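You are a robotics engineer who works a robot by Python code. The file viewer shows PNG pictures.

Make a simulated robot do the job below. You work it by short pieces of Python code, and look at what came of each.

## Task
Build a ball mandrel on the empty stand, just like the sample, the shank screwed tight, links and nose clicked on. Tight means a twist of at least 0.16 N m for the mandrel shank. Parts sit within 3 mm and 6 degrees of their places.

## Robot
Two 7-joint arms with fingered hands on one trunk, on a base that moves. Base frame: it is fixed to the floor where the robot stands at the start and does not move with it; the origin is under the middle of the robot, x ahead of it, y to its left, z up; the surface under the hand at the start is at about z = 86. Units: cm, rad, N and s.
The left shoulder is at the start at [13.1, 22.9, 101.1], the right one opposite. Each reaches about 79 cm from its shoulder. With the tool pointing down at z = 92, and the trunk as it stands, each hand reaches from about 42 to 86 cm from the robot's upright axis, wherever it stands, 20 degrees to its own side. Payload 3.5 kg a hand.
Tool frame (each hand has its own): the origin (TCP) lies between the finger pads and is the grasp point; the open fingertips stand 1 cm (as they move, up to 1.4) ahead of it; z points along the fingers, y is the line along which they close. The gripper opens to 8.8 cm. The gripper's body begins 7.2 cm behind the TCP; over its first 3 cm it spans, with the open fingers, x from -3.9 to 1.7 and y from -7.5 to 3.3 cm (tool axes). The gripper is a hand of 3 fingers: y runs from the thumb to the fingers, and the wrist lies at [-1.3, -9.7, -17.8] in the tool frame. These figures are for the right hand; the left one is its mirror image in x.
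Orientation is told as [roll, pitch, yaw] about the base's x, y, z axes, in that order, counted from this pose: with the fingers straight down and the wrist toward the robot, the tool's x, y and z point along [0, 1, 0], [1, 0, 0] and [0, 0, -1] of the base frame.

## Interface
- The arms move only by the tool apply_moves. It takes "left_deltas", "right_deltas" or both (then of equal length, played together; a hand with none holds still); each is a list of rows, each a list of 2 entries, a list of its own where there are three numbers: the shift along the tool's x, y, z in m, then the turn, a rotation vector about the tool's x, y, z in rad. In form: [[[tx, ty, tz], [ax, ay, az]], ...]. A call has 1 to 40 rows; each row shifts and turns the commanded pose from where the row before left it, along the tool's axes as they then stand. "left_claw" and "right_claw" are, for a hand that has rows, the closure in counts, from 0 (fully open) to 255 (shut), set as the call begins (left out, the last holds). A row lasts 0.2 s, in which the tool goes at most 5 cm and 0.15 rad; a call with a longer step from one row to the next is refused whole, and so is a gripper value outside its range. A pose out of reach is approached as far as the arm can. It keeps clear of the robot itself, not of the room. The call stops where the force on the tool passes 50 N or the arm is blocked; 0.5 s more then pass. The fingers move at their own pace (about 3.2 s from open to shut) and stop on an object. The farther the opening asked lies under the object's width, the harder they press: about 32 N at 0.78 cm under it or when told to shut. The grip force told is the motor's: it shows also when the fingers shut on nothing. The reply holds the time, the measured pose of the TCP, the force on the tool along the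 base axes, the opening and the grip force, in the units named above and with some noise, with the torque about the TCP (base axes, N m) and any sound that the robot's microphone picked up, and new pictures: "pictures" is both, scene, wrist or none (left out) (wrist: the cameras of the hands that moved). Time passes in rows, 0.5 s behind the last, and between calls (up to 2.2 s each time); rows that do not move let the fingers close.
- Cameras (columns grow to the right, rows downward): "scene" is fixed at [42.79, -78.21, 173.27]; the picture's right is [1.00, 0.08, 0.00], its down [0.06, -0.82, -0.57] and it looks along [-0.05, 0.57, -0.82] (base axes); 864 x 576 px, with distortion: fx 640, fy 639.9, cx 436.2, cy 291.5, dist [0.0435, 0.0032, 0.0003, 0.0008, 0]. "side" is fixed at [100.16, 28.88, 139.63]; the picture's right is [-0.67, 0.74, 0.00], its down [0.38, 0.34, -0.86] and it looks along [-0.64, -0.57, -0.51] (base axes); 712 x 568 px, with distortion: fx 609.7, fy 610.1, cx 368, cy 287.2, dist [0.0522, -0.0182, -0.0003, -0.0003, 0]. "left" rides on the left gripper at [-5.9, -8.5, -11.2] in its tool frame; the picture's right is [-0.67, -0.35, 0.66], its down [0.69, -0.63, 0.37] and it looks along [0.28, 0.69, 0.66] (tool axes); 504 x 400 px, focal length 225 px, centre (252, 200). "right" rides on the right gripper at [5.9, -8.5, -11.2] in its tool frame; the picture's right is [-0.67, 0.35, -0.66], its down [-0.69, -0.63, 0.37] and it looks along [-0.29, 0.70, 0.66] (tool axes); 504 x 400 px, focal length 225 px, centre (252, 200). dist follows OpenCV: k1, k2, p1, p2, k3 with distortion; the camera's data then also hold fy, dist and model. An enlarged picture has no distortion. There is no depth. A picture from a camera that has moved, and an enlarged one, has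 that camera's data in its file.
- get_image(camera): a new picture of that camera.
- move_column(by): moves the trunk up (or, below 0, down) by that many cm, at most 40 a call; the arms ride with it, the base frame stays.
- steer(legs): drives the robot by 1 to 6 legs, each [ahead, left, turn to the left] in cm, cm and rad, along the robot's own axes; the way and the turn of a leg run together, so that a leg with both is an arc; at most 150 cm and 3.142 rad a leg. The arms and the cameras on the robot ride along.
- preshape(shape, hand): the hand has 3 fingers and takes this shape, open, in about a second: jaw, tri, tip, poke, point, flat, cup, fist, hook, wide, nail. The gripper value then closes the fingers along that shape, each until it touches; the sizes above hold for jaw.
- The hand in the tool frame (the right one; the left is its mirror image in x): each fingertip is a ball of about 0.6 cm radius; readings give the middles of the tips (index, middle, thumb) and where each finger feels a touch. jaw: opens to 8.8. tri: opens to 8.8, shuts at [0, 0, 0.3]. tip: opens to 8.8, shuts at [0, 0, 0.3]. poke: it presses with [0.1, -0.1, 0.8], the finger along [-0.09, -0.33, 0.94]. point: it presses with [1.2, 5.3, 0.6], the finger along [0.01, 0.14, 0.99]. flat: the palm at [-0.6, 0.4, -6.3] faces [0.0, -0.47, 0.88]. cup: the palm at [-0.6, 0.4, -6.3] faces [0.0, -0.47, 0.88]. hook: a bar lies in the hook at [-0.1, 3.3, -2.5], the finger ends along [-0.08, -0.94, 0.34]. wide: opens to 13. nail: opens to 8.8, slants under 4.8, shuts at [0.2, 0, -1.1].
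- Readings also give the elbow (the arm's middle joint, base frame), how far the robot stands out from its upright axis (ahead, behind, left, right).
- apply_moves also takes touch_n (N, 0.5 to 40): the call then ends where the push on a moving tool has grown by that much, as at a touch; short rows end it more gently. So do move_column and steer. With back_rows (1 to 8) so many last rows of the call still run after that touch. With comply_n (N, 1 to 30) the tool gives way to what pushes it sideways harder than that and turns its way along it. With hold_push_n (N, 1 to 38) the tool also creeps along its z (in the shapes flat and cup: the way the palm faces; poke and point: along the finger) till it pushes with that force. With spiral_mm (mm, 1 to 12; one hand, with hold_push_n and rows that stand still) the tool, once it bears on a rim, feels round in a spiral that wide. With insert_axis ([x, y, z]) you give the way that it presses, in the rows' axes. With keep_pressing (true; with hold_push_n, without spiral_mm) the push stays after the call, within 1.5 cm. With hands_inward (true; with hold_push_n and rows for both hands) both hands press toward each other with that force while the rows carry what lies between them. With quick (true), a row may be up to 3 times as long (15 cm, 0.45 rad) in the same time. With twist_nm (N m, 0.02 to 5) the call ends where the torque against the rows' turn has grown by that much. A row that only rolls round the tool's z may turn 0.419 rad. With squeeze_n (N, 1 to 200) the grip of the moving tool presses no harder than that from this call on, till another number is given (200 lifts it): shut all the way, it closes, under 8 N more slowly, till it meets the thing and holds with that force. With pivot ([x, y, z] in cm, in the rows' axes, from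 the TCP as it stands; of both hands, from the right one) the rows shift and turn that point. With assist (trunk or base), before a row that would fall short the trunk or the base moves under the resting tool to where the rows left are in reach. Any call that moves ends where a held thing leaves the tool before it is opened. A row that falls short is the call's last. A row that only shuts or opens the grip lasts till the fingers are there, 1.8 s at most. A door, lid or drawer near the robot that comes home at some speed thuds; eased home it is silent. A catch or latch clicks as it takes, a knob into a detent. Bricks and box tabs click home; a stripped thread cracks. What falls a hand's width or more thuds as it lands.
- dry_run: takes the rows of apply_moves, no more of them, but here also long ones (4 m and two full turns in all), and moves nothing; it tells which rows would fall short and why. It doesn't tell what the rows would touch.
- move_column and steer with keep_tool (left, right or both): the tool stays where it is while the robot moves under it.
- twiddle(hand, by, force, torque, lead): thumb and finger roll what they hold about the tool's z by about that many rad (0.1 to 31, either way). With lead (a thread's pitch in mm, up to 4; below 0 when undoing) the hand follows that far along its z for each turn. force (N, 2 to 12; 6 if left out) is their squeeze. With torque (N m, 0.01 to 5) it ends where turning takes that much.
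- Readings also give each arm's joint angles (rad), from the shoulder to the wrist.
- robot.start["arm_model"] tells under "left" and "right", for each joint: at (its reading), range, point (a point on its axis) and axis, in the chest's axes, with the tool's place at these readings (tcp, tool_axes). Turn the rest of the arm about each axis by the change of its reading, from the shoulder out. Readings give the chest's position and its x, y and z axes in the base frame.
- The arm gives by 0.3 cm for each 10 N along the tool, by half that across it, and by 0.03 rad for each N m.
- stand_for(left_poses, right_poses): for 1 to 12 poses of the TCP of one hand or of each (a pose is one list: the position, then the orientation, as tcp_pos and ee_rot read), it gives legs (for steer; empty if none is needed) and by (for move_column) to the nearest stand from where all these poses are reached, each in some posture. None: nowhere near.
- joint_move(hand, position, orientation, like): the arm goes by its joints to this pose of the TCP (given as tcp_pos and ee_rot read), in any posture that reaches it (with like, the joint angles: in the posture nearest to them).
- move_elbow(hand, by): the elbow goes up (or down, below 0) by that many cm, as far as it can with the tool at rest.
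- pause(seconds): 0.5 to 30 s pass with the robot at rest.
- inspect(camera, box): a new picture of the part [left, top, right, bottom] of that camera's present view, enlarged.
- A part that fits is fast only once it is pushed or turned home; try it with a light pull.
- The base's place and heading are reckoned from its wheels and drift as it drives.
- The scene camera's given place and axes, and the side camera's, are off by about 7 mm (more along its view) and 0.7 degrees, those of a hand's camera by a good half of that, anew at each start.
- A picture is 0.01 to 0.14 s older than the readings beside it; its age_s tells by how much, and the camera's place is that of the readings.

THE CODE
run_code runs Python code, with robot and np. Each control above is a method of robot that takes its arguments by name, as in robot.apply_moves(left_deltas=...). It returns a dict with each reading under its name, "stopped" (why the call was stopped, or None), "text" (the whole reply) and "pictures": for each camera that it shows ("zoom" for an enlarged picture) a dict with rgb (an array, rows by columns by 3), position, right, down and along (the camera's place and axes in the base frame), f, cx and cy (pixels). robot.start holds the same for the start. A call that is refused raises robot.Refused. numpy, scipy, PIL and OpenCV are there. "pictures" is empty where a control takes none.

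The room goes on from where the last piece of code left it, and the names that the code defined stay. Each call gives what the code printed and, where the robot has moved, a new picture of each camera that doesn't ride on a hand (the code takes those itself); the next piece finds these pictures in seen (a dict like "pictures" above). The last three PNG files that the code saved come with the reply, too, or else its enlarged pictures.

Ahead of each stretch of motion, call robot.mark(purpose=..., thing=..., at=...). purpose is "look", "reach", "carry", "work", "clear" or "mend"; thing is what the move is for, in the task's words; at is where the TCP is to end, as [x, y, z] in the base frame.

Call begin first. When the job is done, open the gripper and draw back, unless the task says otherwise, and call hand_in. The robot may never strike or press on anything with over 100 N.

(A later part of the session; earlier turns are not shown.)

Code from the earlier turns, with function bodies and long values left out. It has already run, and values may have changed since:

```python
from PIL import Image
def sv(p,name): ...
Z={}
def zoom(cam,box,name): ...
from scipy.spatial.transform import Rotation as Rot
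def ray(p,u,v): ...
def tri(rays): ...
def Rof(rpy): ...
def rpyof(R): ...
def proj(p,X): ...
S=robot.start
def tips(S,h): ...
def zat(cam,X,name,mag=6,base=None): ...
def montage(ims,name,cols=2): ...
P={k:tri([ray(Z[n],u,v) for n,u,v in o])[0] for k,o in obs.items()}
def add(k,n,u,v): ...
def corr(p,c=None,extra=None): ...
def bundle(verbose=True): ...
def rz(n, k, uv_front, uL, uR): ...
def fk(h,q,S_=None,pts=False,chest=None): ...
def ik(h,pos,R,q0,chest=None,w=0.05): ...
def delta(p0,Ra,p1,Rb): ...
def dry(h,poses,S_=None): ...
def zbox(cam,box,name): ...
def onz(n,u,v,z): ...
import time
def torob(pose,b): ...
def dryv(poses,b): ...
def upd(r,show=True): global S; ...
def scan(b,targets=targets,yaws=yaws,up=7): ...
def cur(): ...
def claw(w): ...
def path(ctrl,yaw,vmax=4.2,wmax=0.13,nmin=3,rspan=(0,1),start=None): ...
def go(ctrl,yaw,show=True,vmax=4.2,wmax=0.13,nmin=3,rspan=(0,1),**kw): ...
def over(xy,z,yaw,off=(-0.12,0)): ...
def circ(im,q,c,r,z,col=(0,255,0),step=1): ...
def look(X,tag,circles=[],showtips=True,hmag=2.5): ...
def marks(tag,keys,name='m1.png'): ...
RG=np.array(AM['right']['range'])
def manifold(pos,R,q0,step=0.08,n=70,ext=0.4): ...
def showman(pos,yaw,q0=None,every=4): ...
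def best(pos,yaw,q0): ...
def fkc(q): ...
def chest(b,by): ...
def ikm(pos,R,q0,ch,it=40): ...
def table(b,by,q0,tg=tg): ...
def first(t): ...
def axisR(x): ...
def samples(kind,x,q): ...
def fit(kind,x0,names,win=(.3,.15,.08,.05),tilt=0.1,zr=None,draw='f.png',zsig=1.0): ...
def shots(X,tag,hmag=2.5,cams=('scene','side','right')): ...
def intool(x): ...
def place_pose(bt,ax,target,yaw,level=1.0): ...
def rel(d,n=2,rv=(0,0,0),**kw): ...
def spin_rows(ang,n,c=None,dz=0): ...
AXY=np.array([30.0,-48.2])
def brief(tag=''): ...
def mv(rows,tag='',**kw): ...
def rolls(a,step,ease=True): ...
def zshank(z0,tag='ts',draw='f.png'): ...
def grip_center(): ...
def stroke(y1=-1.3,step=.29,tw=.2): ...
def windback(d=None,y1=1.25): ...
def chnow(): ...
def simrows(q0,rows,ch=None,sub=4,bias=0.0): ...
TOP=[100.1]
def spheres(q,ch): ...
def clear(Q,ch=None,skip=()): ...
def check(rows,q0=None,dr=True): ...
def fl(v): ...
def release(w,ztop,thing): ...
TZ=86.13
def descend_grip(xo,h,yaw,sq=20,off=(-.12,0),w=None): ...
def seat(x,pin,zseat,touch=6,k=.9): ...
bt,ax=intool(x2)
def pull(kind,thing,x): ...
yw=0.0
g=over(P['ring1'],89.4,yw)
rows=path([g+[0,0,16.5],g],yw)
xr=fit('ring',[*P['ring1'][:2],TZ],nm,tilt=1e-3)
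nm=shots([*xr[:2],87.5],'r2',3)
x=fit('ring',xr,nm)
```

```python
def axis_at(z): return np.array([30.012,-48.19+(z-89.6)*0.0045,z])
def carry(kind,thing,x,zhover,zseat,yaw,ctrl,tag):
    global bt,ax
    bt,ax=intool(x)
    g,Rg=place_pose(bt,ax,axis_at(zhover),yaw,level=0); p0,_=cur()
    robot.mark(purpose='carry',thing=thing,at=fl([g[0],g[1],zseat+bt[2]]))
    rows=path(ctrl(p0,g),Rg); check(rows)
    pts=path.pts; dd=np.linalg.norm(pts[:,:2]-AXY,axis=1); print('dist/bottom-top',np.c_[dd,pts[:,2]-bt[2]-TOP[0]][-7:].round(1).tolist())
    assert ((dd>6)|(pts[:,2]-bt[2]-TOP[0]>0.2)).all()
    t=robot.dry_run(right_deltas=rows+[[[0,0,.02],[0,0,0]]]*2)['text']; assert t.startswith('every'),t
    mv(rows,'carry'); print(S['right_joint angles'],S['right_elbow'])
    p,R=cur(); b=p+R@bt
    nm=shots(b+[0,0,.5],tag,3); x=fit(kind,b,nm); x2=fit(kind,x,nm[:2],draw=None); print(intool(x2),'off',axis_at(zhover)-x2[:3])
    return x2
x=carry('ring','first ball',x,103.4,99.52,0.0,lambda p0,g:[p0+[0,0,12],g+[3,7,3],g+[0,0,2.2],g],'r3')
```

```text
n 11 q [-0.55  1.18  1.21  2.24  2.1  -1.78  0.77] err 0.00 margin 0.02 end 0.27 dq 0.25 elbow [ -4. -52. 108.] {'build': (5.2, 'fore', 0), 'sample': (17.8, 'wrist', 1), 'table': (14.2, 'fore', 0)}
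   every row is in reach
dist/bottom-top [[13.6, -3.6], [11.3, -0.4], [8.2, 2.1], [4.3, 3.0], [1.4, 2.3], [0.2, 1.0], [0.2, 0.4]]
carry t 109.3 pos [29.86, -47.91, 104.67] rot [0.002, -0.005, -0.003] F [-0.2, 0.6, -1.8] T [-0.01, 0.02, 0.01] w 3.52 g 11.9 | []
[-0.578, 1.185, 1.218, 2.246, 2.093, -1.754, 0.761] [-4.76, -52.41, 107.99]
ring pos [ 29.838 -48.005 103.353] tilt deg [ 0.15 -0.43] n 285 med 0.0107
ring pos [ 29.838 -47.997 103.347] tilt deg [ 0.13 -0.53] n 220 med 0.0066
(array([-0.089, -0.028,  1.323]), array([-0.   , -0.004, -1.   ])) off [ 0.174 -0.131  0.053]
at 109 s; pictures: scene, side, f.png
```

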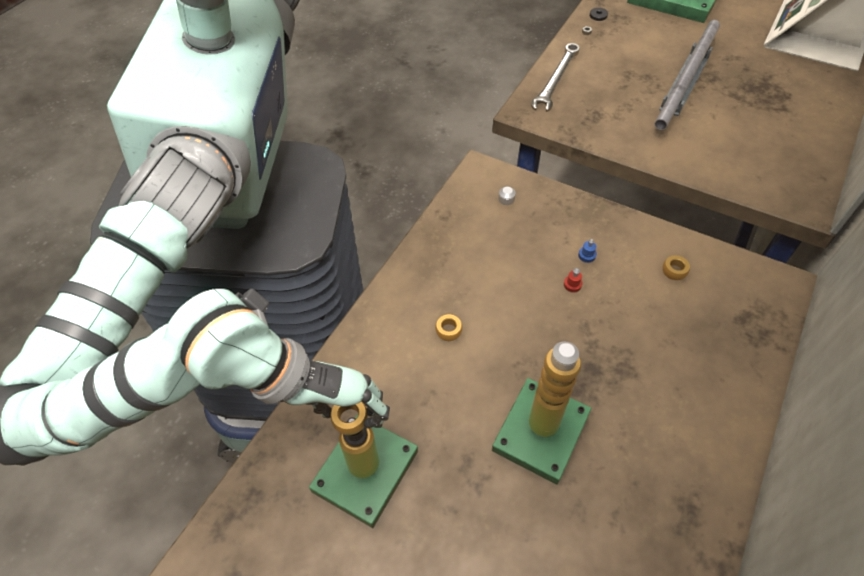

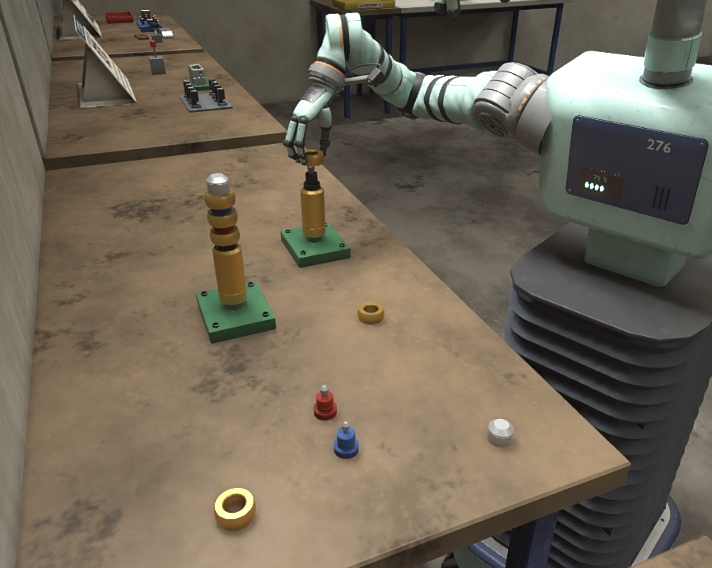

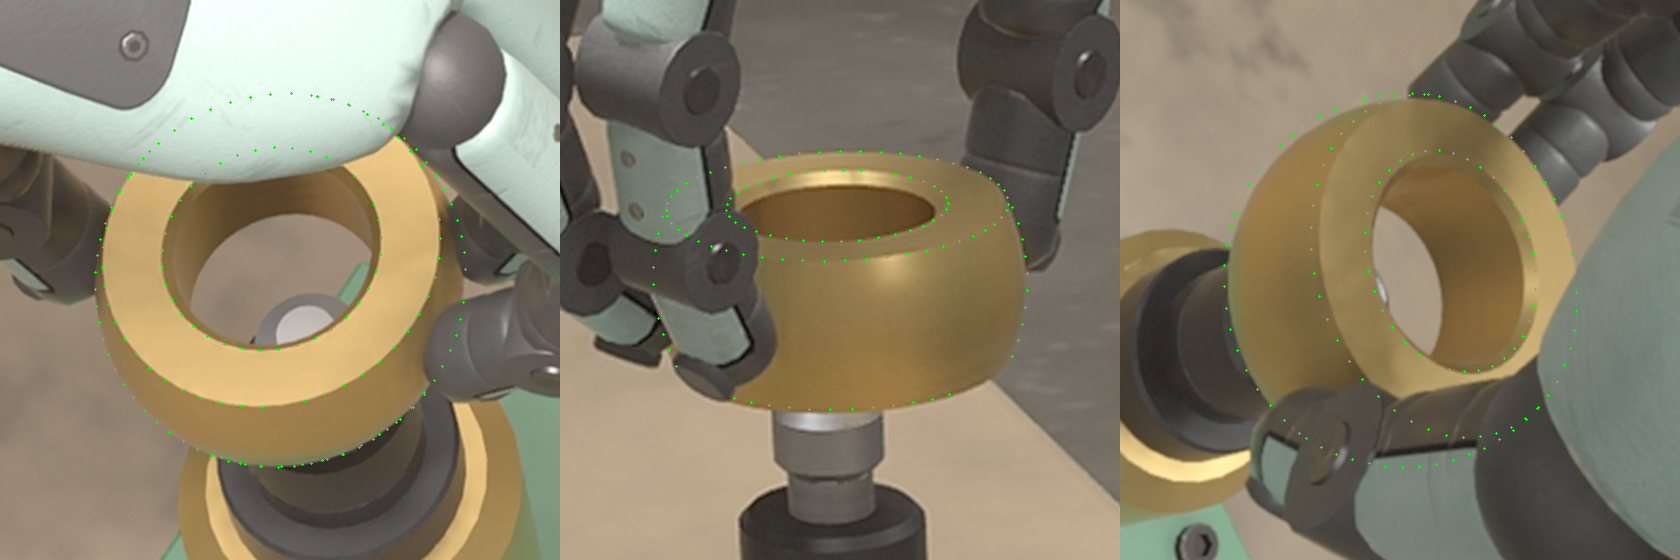

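```python
def refit(kind,tag='rf',draw='f.png'):
    p,R=cur(); b=p+R@bt; nm=shots(b+[0,0,.5],tag,cams=('scene','side')); x=fit(kind,b,nm,draw=draw); print('   off',(axis_at(x[2])-x[:3]).round(3)); return x
def ring_down(x,zseat):
    global bt
    bt,_=intool(x)
    mv(rel(axis_at(zseat+2.35)-x[:3],2),'approach'); x=refit('ring')
    d=axis_at(x[2])-x[:3]; dz=x[2]-zseat+.25-.15
    mv(rel([d[0]*.8,d[1]*.8,-.15],1)+rel([0,0,-dz],int(np.ceil(dz/.3))),'seat',touch_n=4)
    return refit('ring')
x=ring_down(x,99.52)
```

```text
approach t 110.1 pos [30.04, -48.08, 102.95] rot [0.0, -0.005, -0.005] F [0.0, 0.2, -0.9] T [-0.02, -0.02, 0.01] w 3.52 g 11.9 | []
ring pos [ 30.059 -48.06  101.702] tilt deg [ 1.74 -2.75] n 199 med 0.016
   off [-0.047 -0.075  0.   ]
seat t 112.6 pos [30.03, -48.09, 100.89] rot [0.002, -0.005, -0.005] F [0.6, 0.3, 0.5] T [0.01, 0.0, -0.01] w 3.52 g 12.1 | ["stopped in row 9 (right hand): the force on the tool changed by as much as was asked; the commanded pose now lies on the row's line, as far along as the tool got"]
ring pos [ 30.003 -48.212  99.632] tilt deg [-0.72 -0.71] n 208 med 0.008
   off [0.009 0.067 0.   ]
at 113 s; pictures: scene, side, f.png
```

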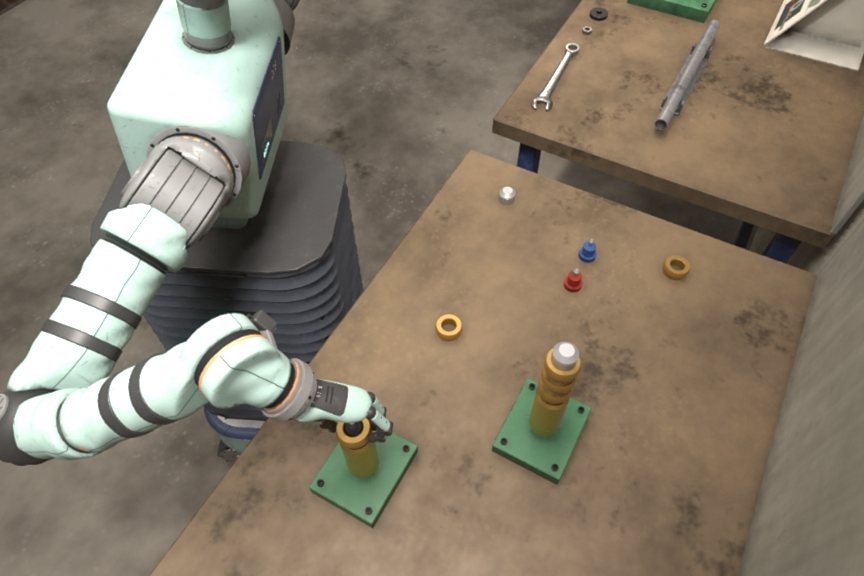

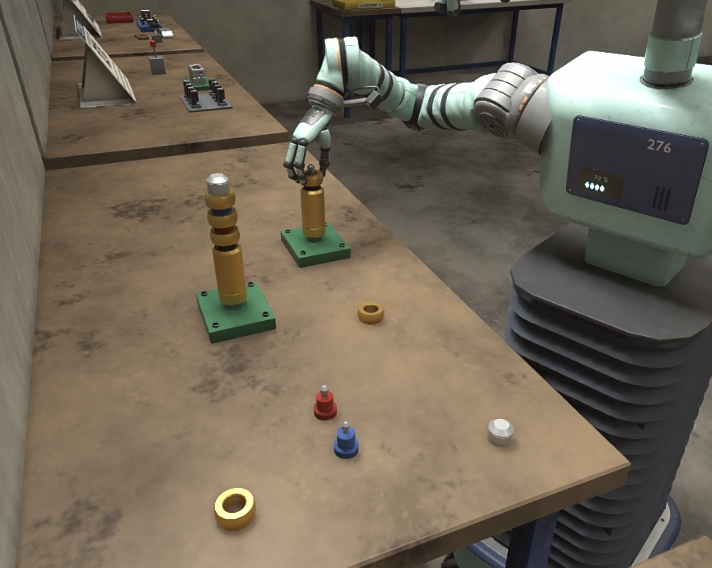

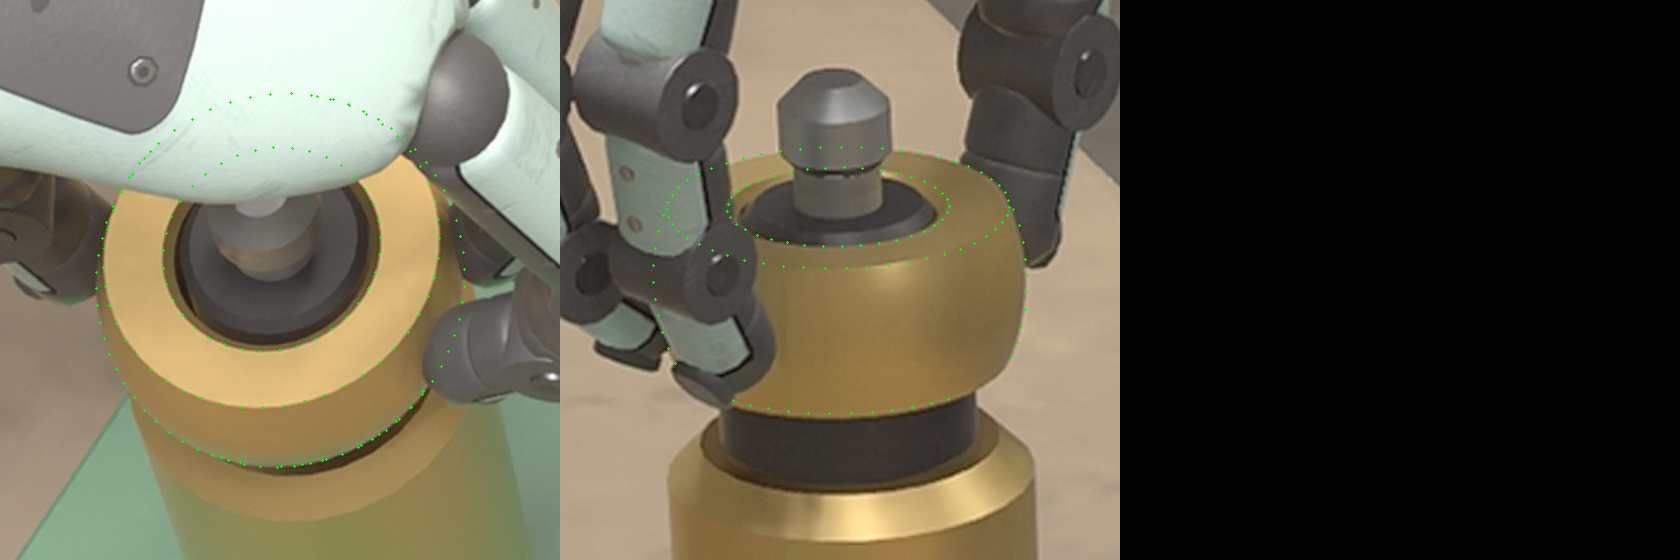

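```python
release(5.6,105.2,'first ball')
nm=shots(axis_at(101),'r5',cams=('scene','side')); x=fit('ring',axis_at(99.6),nm)
zbox('side',[420,420,712,568],'s_leg'); zbox('scene',[440,90,620,210],'c_leg')
p=robot.get_image(camera='left')['pictures']['left']; p['cam']='left'; Z['left1']=p
Image.fromarray(p['rgb']).resize((1008,800),Image.BICUBIC).save('left1.png')
print(S['stands out'],S['right_joint angles'])
```

```text
release t 114.6 pos [29.97, -48.22, 105.24] rot [0.003, 0.006, -0.004] F [-1.2, 0.6, 0.6] T [0.01, 0.01, -0.01] w 5.64 g 0.1 | []
ring pos [ 29.996 -48.202  99.623] tilt deg [-0.46 -0.49] n 268 med 0.0079
[52.8, 23.0, 28.8, 58.9] [-0.602, 1.215, 1.236, 2.22, 2.112, -1.745, 0.756]
at 115 s; pictures: scene, side, s_leg.png, c_leg.png, left1.png
```

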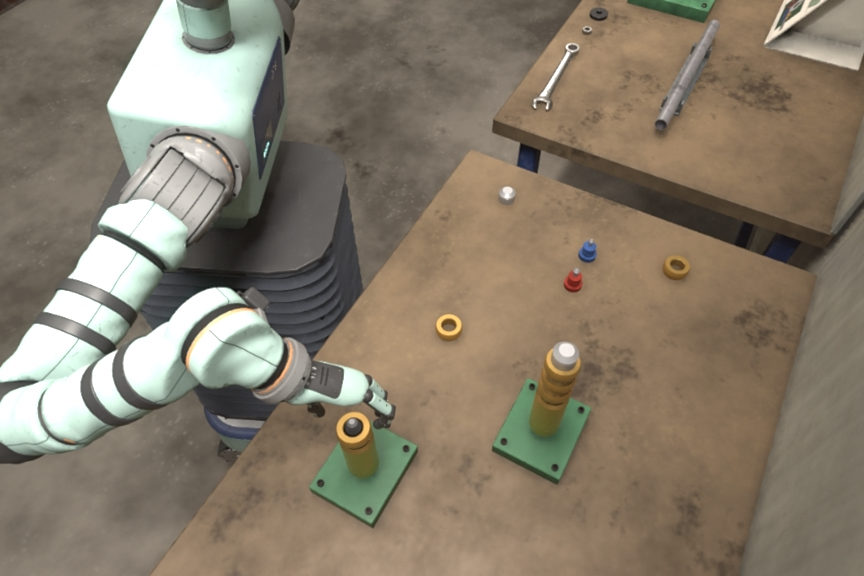

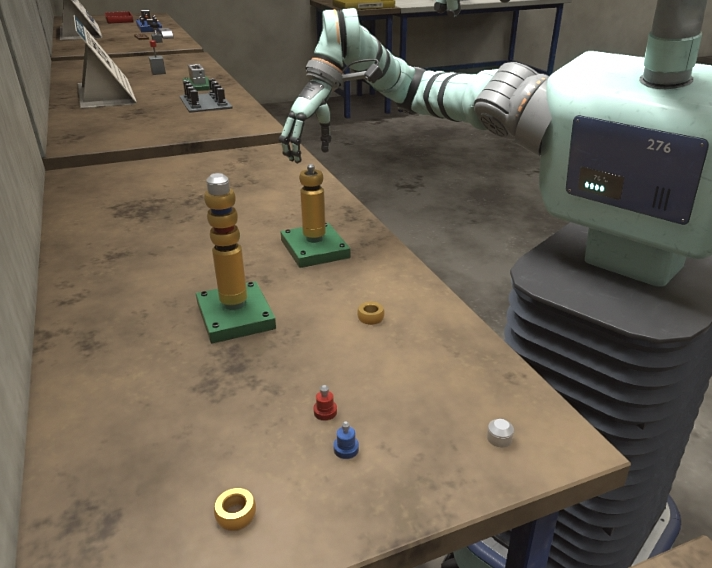

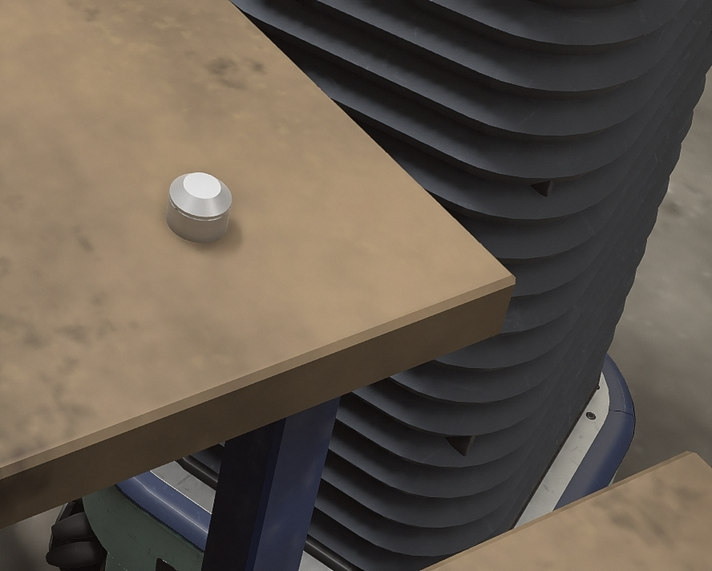

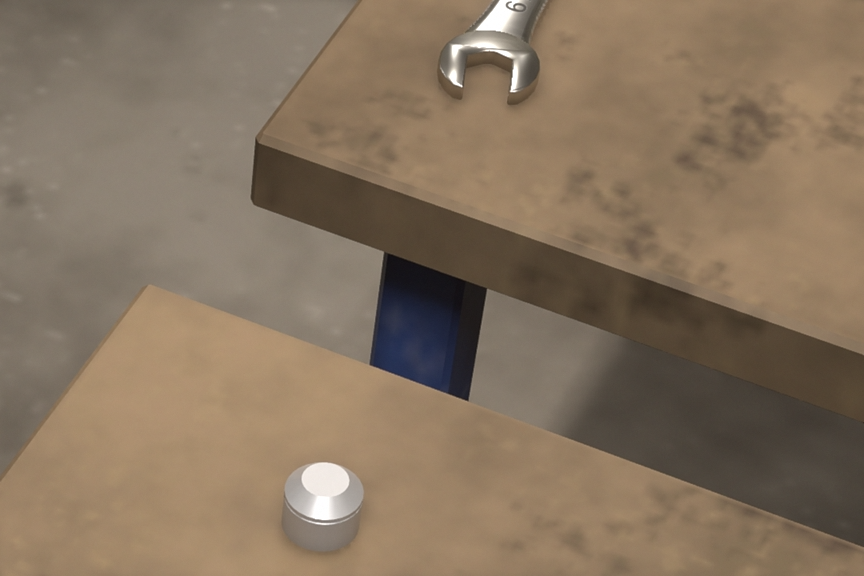

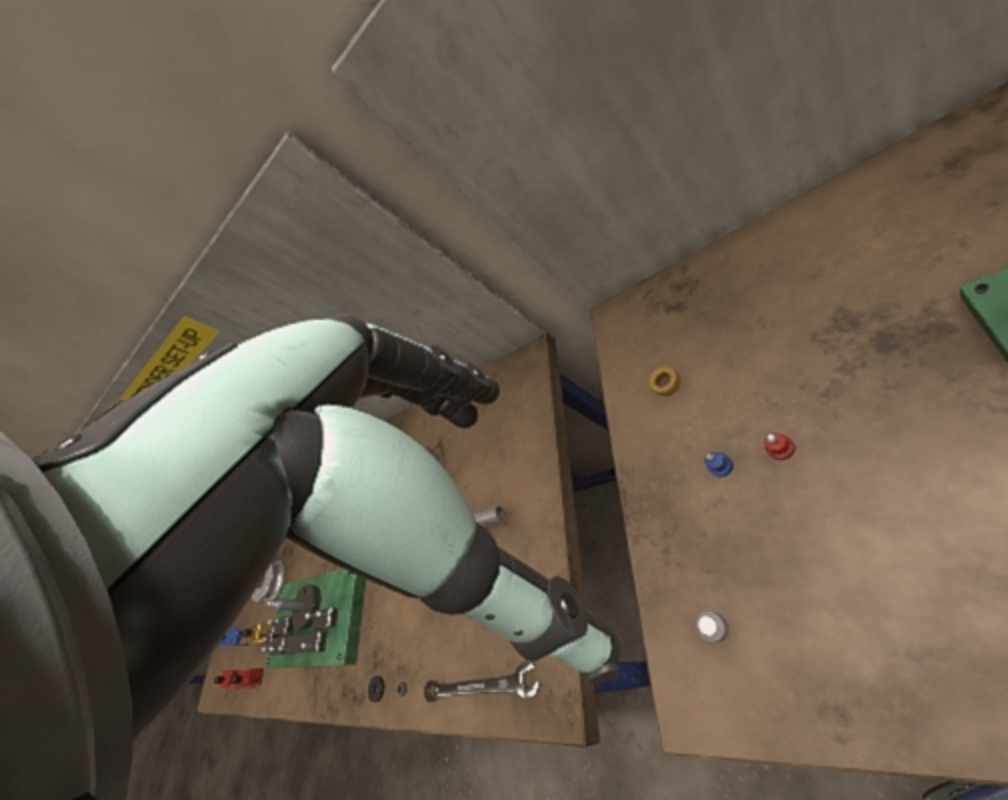

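```python
def pick_ctrl(p0,g): return [np.array([*(p0[:2]*.35+g[:2]*.65),p0[2]+.5]),g+[0,0,7],g]
def put_ctrl(p0,g):
    u=p0[:2]-g[:2];u/=np.linalg.norm(u)
    return [p0+[0,0,10],g+[*(u*8),3.2],g+[0,0,2.3],g]
JOBS=[('red',88.15,105.6,101.52+2,108,103),('ring2',87.3,107.5,102.6+1.2,108,105.9),('blue',88.15,108.5,106.4,111,105.9),('ring3',87.3,110.4,106.7,111,108.8),('nose',87.4,110.7,108.6,112,108.8)]
def evalleg(q,rows,ch):
    Q,E=simrows(q,rows,ch,sub=2); mm=np.minimum(Q-RG[:,0],RG[:,1]-Q); c=clear(Q[::2],ch,skip=('fing','tip','thumb','knuck','palm'))
    return Q,E.max(),mm[-1].min(),min(v[0] for v in c.values()),np.abs(np.diff(Q,axis=0)).max()
def simjob(b,by,jobs=JOBS,ystand=-.3,q=None,p=None,verbose=True):
    ch=chest(b,by); out=[]
    if q is None:
        q=np.array(S['right_joint angles']); pc,Rc,_,_=fkc(q); p=ch[0]+ch[1]@pc; R=ch[1]@Rc
    else: R=Rof([0,0,ystand])
    t0=TOP[0]
    for k,zg,zh,zs,zr,top in jobs:
        TOP[0]=top; cand=[]
        for y in [-.4,0,.4,.8,1.2,1.6]:
            g=np.array([*P[k][:2],zg]); Q,e,m,c,dq=evalleg(q,path(pick_ctrl(p,g),y,start=(p,R)),ch)
            cand.append((min(m,.3)*10+min(c,8)*.5-e*5-dq*2-abs(y-ystand)*.3,y,Q[-1],e,m,c,dq))
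        _,y,q,e,m,c,dq=max(cand,key=lambda a:a[0]); h=np.array([*AXY,zh])
        Q,e2,m2,c2,dq2=evalleg(q,path(put_ctrl(g,h),ystand,start=(g,Rof([0,0,y])))+[[[0,0,(zh-zr)/100],[0,0,0]]],ch)
        out.append('%s y%.1f e%.1f/%.1f m%.2f/%.2f c%.0f/%.0f dq%.1f'%(k,y,e,e2,m,m2,c,c2,max(dq,dq2))); q=Q[-1]; p=np.array([*AXY,zr]); R=Rof([0,0,ystand])
    TOP[0]=t0; print(b,by,' | '.join(out))
t=time.time()
for b in [(0,0,0),(8,14,.25),(8,14,.45),(11,20,.1),(11,20,.3),(5,8,.55),(13,24,0.1)]:
    simjob(b,13); 
print(time.time()-t)
```

```text
(0, 0, 0) 13 red y0.4 e10.4/0.0 m0.00/0.39 c10/10 dq0.2 | ring2 y0.8 e0.0/0.0 m0.13/0.37 c2/2 dq0.2 | blue y0.8 e4.2/0.0 m0.00/0.32 c10/10 dq0.2 | ring3 y0.0 e10.2/0.0 m0.02/0.36 c7/7 dq0.2 | nose y1.6 e15.8/22.8 m0.01/0.01 c14/15 dq0.8
(8, 14, 0.25) 13 red y0.0 e0.0/0.0 m0.35/0.30 c9/8 dq0.3 | ring2 y1.6 e0.0/0.0 m0.22/0.29 c3/3 dq0.1 | blue y0.4 e0.0/0.0 m0.13/0.25 c8/7 dq0.3 | ring3 y0.0 e3.6/0.0 m0.01/0.29 c8/6 dq0.2 | nose y1.6 e0.3/0.9 m0.00/0.07 c9/7 dq0.5
(8, 14, 0.45) 13 red y0.8 e0.0/0.0 m0.50/0.06 c6/6 dq0.2 | ring2 y1.2 e0.0/0.0 m0.38/0.06 c2/2 dq0.1 | blue y0.4 e0.0/0.0 m0.40/0.00 c8/8 dq0.2 | ring3 y-0.4 e0.0/0.0 m0.00/0.22 c10/5 dq0.2 | nose y1.6 e0.9/1.4 m0.00/0.04 c6/7 dq0.3
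(11, 20, 0.1) 13 red y0.8 e0.0/0.0 m0.68/0.21 c9/9 dq0.4 | ring2 y1.2 e0.0/0.0 m0.47/0.20 c7/7 dq0.1 | blue y-0.4 e0.0/0.0 m0.00/0.35 c10/11 dq0.2 | ring3 y1.6 e1.5/7.6 m0.00/0.03 c8/7 dq2.2 | nose y0.8 e3.0/5.6 m0.07/0.06 c10/8 dq0.9
(11, 20, 0.3) 13 red y0.0 e0.0/0.0 m0.32/0.19 c10/10 dq0.2 | ring2 y1.2 e0.0/0.0 m0.32/0.18 c3/3 dq0.1 | blue y0.4 e0.0/0.0 m0.42/0.06 c10/10 dq0.2 | ring3 y-0.4 e0.0/0.0 m0.00/0.29 c10/9 dq0.2 | nose y1.6 e0.0/0.0 m0.18/0.15 c4/4 dq0.2
(5, 8, 0.55) 13 red y0.4 e0.0/0.0 m0.34/0.07 c2/2 dq0.2 | ring2 y1.6 e0.0/0.0 m0.22/0.06 c2/2 dq0.1 | blue y0.4 e0.0/0.0 m0.34/0.01 c6/5 dq0.2 | ring3 y-0.4 e0.0/0.0 m0.00/0.25 c6/1 dq0.3 | nose y1.6 e1.8/3.4 m0.00/0.20 c2/3 dq0.9
(13, 24, 0.1) 13 red y-0.4 e0.0/0.0 m0.35/0.43 c15/11 dq0.3 | ring2 y1.2 e0.0/0.0 m0.32/0.42 c3/3 dq0.1 | blue y0.8 e0.0/0.0 m0.66/0.28 c10/11 dq0.3 | ring3 y1.6 e1.1/5.4 m0.03/0.02 c9/7 dq1.2 | nose y1.6 e4.8/5.3 m0.28/0.08 c9/10 dq0.9
9.207634449005127
at 115 s; pictures: none, as the robot has not moved
```

```python
for b in [(11,20,.3),(12,22,.25),(10,20,.35),(12,23,.35),(11,23,.3),(13,25,.25)]:
    for ys_ in [-.3,-.55]:
        print(ys_,end=' '); simjob(b,13,ystand=ys_)
b=(11.5,22,.3)
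Rz=Rot.from_euler('z',b[2]).as_matrix(); p0,R0_=cur(); pv=Rz@p0+[b[0],b[1],0]; Rv=Rz@R0_
print(pv)
for k,zg,zh,zs,zr,top in JOBS:
    s=''
    for y in [-.4,0,.4,.8,1.2,1.6]:
        g=np.array([*P[k][:2],zg]); h=np.array([*AXY,zh])
        rows=path([g+[0,0,12],g],y,start=(pv,Rv),vmax=4.9,wmax=.149)+path(put_ctrl(g,h),-.3,start=(g,Rof([0,0,y])),vmax=4.9,wmax=.149)
        t=robot.dry_run(right_deltas=rows[:40])['text']; s+=' %.1f:%s'%(y,'ok' if t.startswith('every') else t[28:75])
    print(k,s)
```

```text
-0.3 (11, 20, 0.3) 13 red y0.0 e0.0/0.0 m0.32/0.19 c10/10 dq0.2 | ring2 y1.2 e0.0/0.0 m0.32/0.18 c3/3 dq0.1 | blue y0.4 e0.0/0.0 m0.42/0.06 c10/10 dq0.2 | ring3 y-0.4 e0.0/0.0 m0.00/0.29 c10/9 dq0.2 | nose y1.6 e0.0/0.0 m0.18/0.15 c4/4 dq0.2
-0.55 (11, 20, 0.3) 13 red y0.0 e0.0/0.0 m0.32/0.20 c10/10 dq0.2 | ring2 y1.2 e0.0/0.0 m0.30/0.19 c2/2 dq0.1 | blue y0.4 e0.0/0.0 m0.42/0.06 c10/10 dq0.2 | ring3 y1.6 e0.0/0.0 m0.45/0.03 c7/6 dq0.8 | nose y1.6 e0.0/0.0 m0.24/0.03 c11/10 dq0.3
-0.3 (12, 22, 0.25) 13 red y0.0 e0.0/0.0 m0.35/0.21 c11/11 dq0.2 | ring2 y1.2 e0.0/0.0 m0.31/0.21 c4/4 dq0.1 | blue y0.4 e0.0/0.0 m0.44/0.09 c10/11 dq0.2 | ring3 y1.6 e0.0/0.0 m0.40/0.04 c8/6 dq1.2 | nose y1.6 e0.0/16.7 m0.18/0.03 c11/8 dq0.9
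-0.55 (12, 22, 0.25) 13 red y0.0 e0.0/0.0 m0.35/0.22 c11/11 dq0.2 | ring2 y1.2 e0.0/0.0 m0.30/0.21 c3/3 dq0.1 | blue y0.4 e0.0/0.0 m0.44/0.09 c10/11 dq0.2 | ring3 y1.6 e0.0/0.0 m0.39/0.03 c8/6 dq0.9 | nose y1.6 e0.0/0.0 m0.19/0.03 c11/10 dq0.4
-0.3 (10, 20, 0.35) 13 red y0.0 e0.0/0.0 m0.33/0.17 c10/10 dq0.2 | ring2 y1.2 e0.0/0.0 m0.30/0.17 c3/3 dq0.1 | blue y0.0 e0.0/0.0 m0.37/0.06 c10/11 dq0.2 | ring3 y1.6 e0.0/0.0 m0.31/0.04 c8/6 dq1.0 | nose y1.6 e0.0/0.0 m0.20/0.04 c10/9 dq0.2
-0.55 (10, 20, 0.35) 13 red y0.0 e0.0/0.0 m0.33/0.18 c10/10 dq0.2 | ring2 y1.2 e0.0/0.0 m0.29/0.18 c2/2 dq0.1 | blue y0.0 e0.0/0.0 m0.37/0.07 c10/11 dq0.2 | ring3 y1.2 e0.0/14.9 m0.42/0.05 c8/7 dq1.1 | nose y1.6 e4.5/18.4 m0.31/0.21 c9/5 dq1.9
-0.3 (12, 23, 0.35) 13 red y0.0 e0.0/0.0 m0.33/0.16 c8/8 dq0.2 | ring2 y1.2 e0.0/0.0 m0.23/0.16 c4/4 dq0.1 | blue y0.0 e0.0/0.0 m0.31/0.04 c10/11 dq0.2 | ring3 y1.6 e0.0/0.0 m0.36/0.04 c9/6 dq0.6 | nose y1.6 e0.0/0.0 m0.16/0.03 c9/9 dq0.2
-0.55 (12, 23, 0.35) 13 red y0.0 e0.0/0.0 m0.33/0.18 c8/8 dq0.2 | ring2 y1.2 e0.0/0.0 m0.22/0.17 c4/4 dq0.1 | blue y0.0 e0.0/0.0 m0.31/0.05 c10/11 dq0.2 | ring3 y1.2 e0.0/0.0 m0.44/0.04 c9/7 dq1.3 | nose y1.6 e0.0/0.0 m0.16/0.03 c9/9 dq0.2
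-0.3 (11, 23, 0.3) 13 red y0.0 e0.0/0.0 m0.38/0.20 c10/10 dq0.2 | ring2 y1.2 e0.0/0.0 m0.28/0.20 c4/4 dq0.1 | blue y0.0 e0.0/0.0 m0.39/0.09 c10/11 dq0.2 | ring3 y1.6 e0.0/0.0 m0.26/0.04 c9/6 dq0.7 | nose y1.6 e0.0/0.0 m0.22/0.03 c11/11 dq0.2
-0.55 (11, 23, 0.3) 13 red y-0.4 e0.0/0.0 m0.32/0.28 c13/11 dq0.2 | ring2 y1.2 e0.0/0.0 m0.24/0.27 c3/3 dq0.1 | blue y0.0 e0.0/0.0 m0.37/0.15 c10/11 dq0.2 | ring3 y1.2 e0.0/11.2 m0.44/0.01 c10/7 dq1.1 | nose y1.2 e3.8/5.7 m0.28/0.13 c10/7 dq0.7
-0.3 (13, 25, 0.25) 13 red y0.0 e0.0/0.0 m0.38/0.22 c10/10 dq0.2 | ring2 y1.2 e0.0/0.0 m0.26/0.21 c4/4 dq0.1 | blue y0.0 e0.0/0.0 m0.37/0.10 c10/11 dq0.2 | ring3 y1.6 e0.0/0.0 m0.40/0.04 c9/6 dq0.7 | nose y1.6 e0.0/0.0 m0.20/0.03 c11/11 dq0.2
-0.55 (13, 25, 0.25) 13 red y-0.4 e0.0/0.0 m0.31/0.29 c14/11 dq0.2 | ring2 y1.2 e0.0/0.0 m0.22/0.28 c3/3 dq0.1 | blue y0.0 e0.0/0.0 m0.36/0.16 c10/11 dq0.2 | ring3 y1.6 e0.0/0.0 m0.39/0.03 c9/6 dq0.7 | nose y1.6 e0.0/0.0 m0.20/0.03 c11/10 dq0.2
[ 54.381 -15.21  105.24 ]
red  -0.4:ok 0.0:ok 0.4:ok 0.8:ok 1.2:ok 1.6:ok
ring2  -0.4:ok 0.0:ok 0.4:ok 0.8:ok 1.2:ok 1.6:ok
blue  -0.4:ok 0.0:ok 0.4:ok 0.8:ok 1.2:ok 1.6:ok
ring3  -0.4:ok 0.0:ok 0.4:ok 0.8:ok 1.2:ok 1.6:ok
nose  -0.4: row 4, 5, 6, 7, 8, 9, 22, 23, 24, 25, 26, 27 ( 0.0: row 4, 5, 6, 7, 8, 23, 24, 25, 26, 27 (row 4:  0.4: row 4, 5, 6, 7, 8, 25, 26 (row 4: joint 4 at i 0.8: row 5, 6, 7, 13 (row 5: joint 1, 4 at its end  1.2: row 14, 15 (row 14: joint 1, 4 at its end (1 i 1.6:ok
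at 115 s; pictures: scene, side
```

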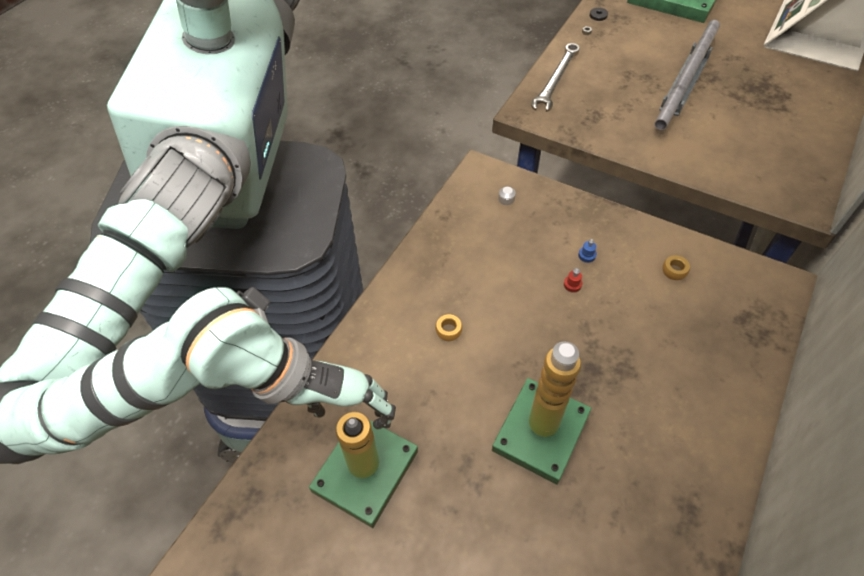

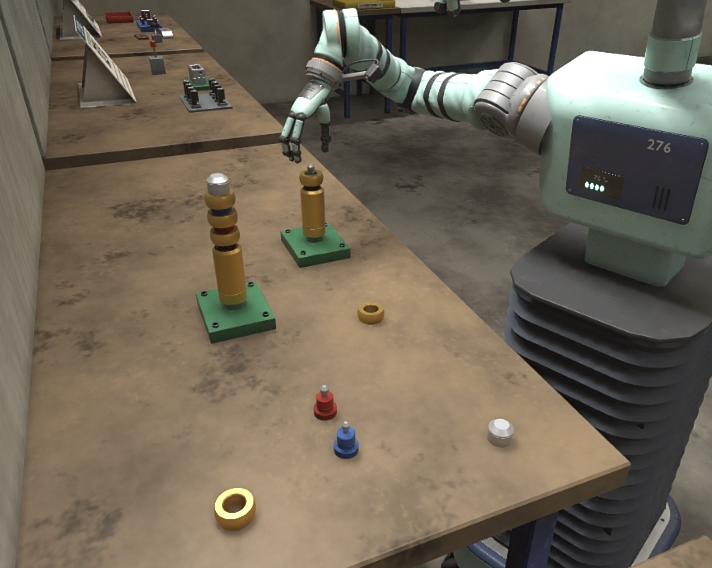

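```python
robot.mark(purpose='reach',thing='red link',at=[60.2,-14.3,88.15])
r=upd(robot.steer(legs=[[11,21.5,0],[0,0,0.3]]),False); print(r['text'])
marks('h2',['red','blue','ring3','nose','stop','sB','sA','ring2'])
```

```text
clock: 117.4
left_tcp_pos: [57.27, 29.42, 133.65]
left_ee_rot: [-0.002, 0.003, 0.299]
left_contact_force: [-0.5, 0.1, -0.4]
left_ft_torque: [-0.01, -0.01, 0.02]
left_grip_width: 8.76
left_finger_force: 0.0
left_shape: jaw
left_fingertips: [[-0.44, 4.91, 0.21], [0.92, 5.0, 0.29], [0.0, -4.96, 0.12]]
left_joint angles: [2.621, 0.546, -1.475, 1.07, 2.505, -2.021, 1.766]
left_elbow: [30.34, 47.84, 139.64]
right_tcp_pos: [54.05, -15.68, 105.19]
right_ee_rot: [0.001, 0.006, 0.296]
right_contact_force: [0.0, -0.3, -0.4]
right_ft_torque: [0.03, 0.0, 0.02]
right_grip_width: 5.64
right_finger_force: 0.1
right_shape: jaw
right_fingertips: [[0.48, 3.22, 0.34], [-0.99, 3.42, 0.29], [0.0, -3.48, 0.31]]
right_joint angles: [-0.602, 1.215, 1.236, 2.22, 2.11, -1.745, 0.756]
right_elbow: [22.2, -30.11, 108.73]
trunk travel left (down, up): [-21.1, 24.4]
robot x, y, heading: [11.11, 21.16, 0.297]
stands out: [52.8, 25.5, 28.8, 58.9]
chest position: [13.12, 21.82, 113.23]
chest axes: [[0.9436, 0.2904, -0.1589], [-0.2938, 0.9559, 0.0019], [0.1524, 0.0448, 0.9873]]
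red 251.6 200.1
blue 253.1 200.4
ring3 252.7 200.2
sB 249.6 290.7
at 117 s; pictures: scene, side, m1.png
```

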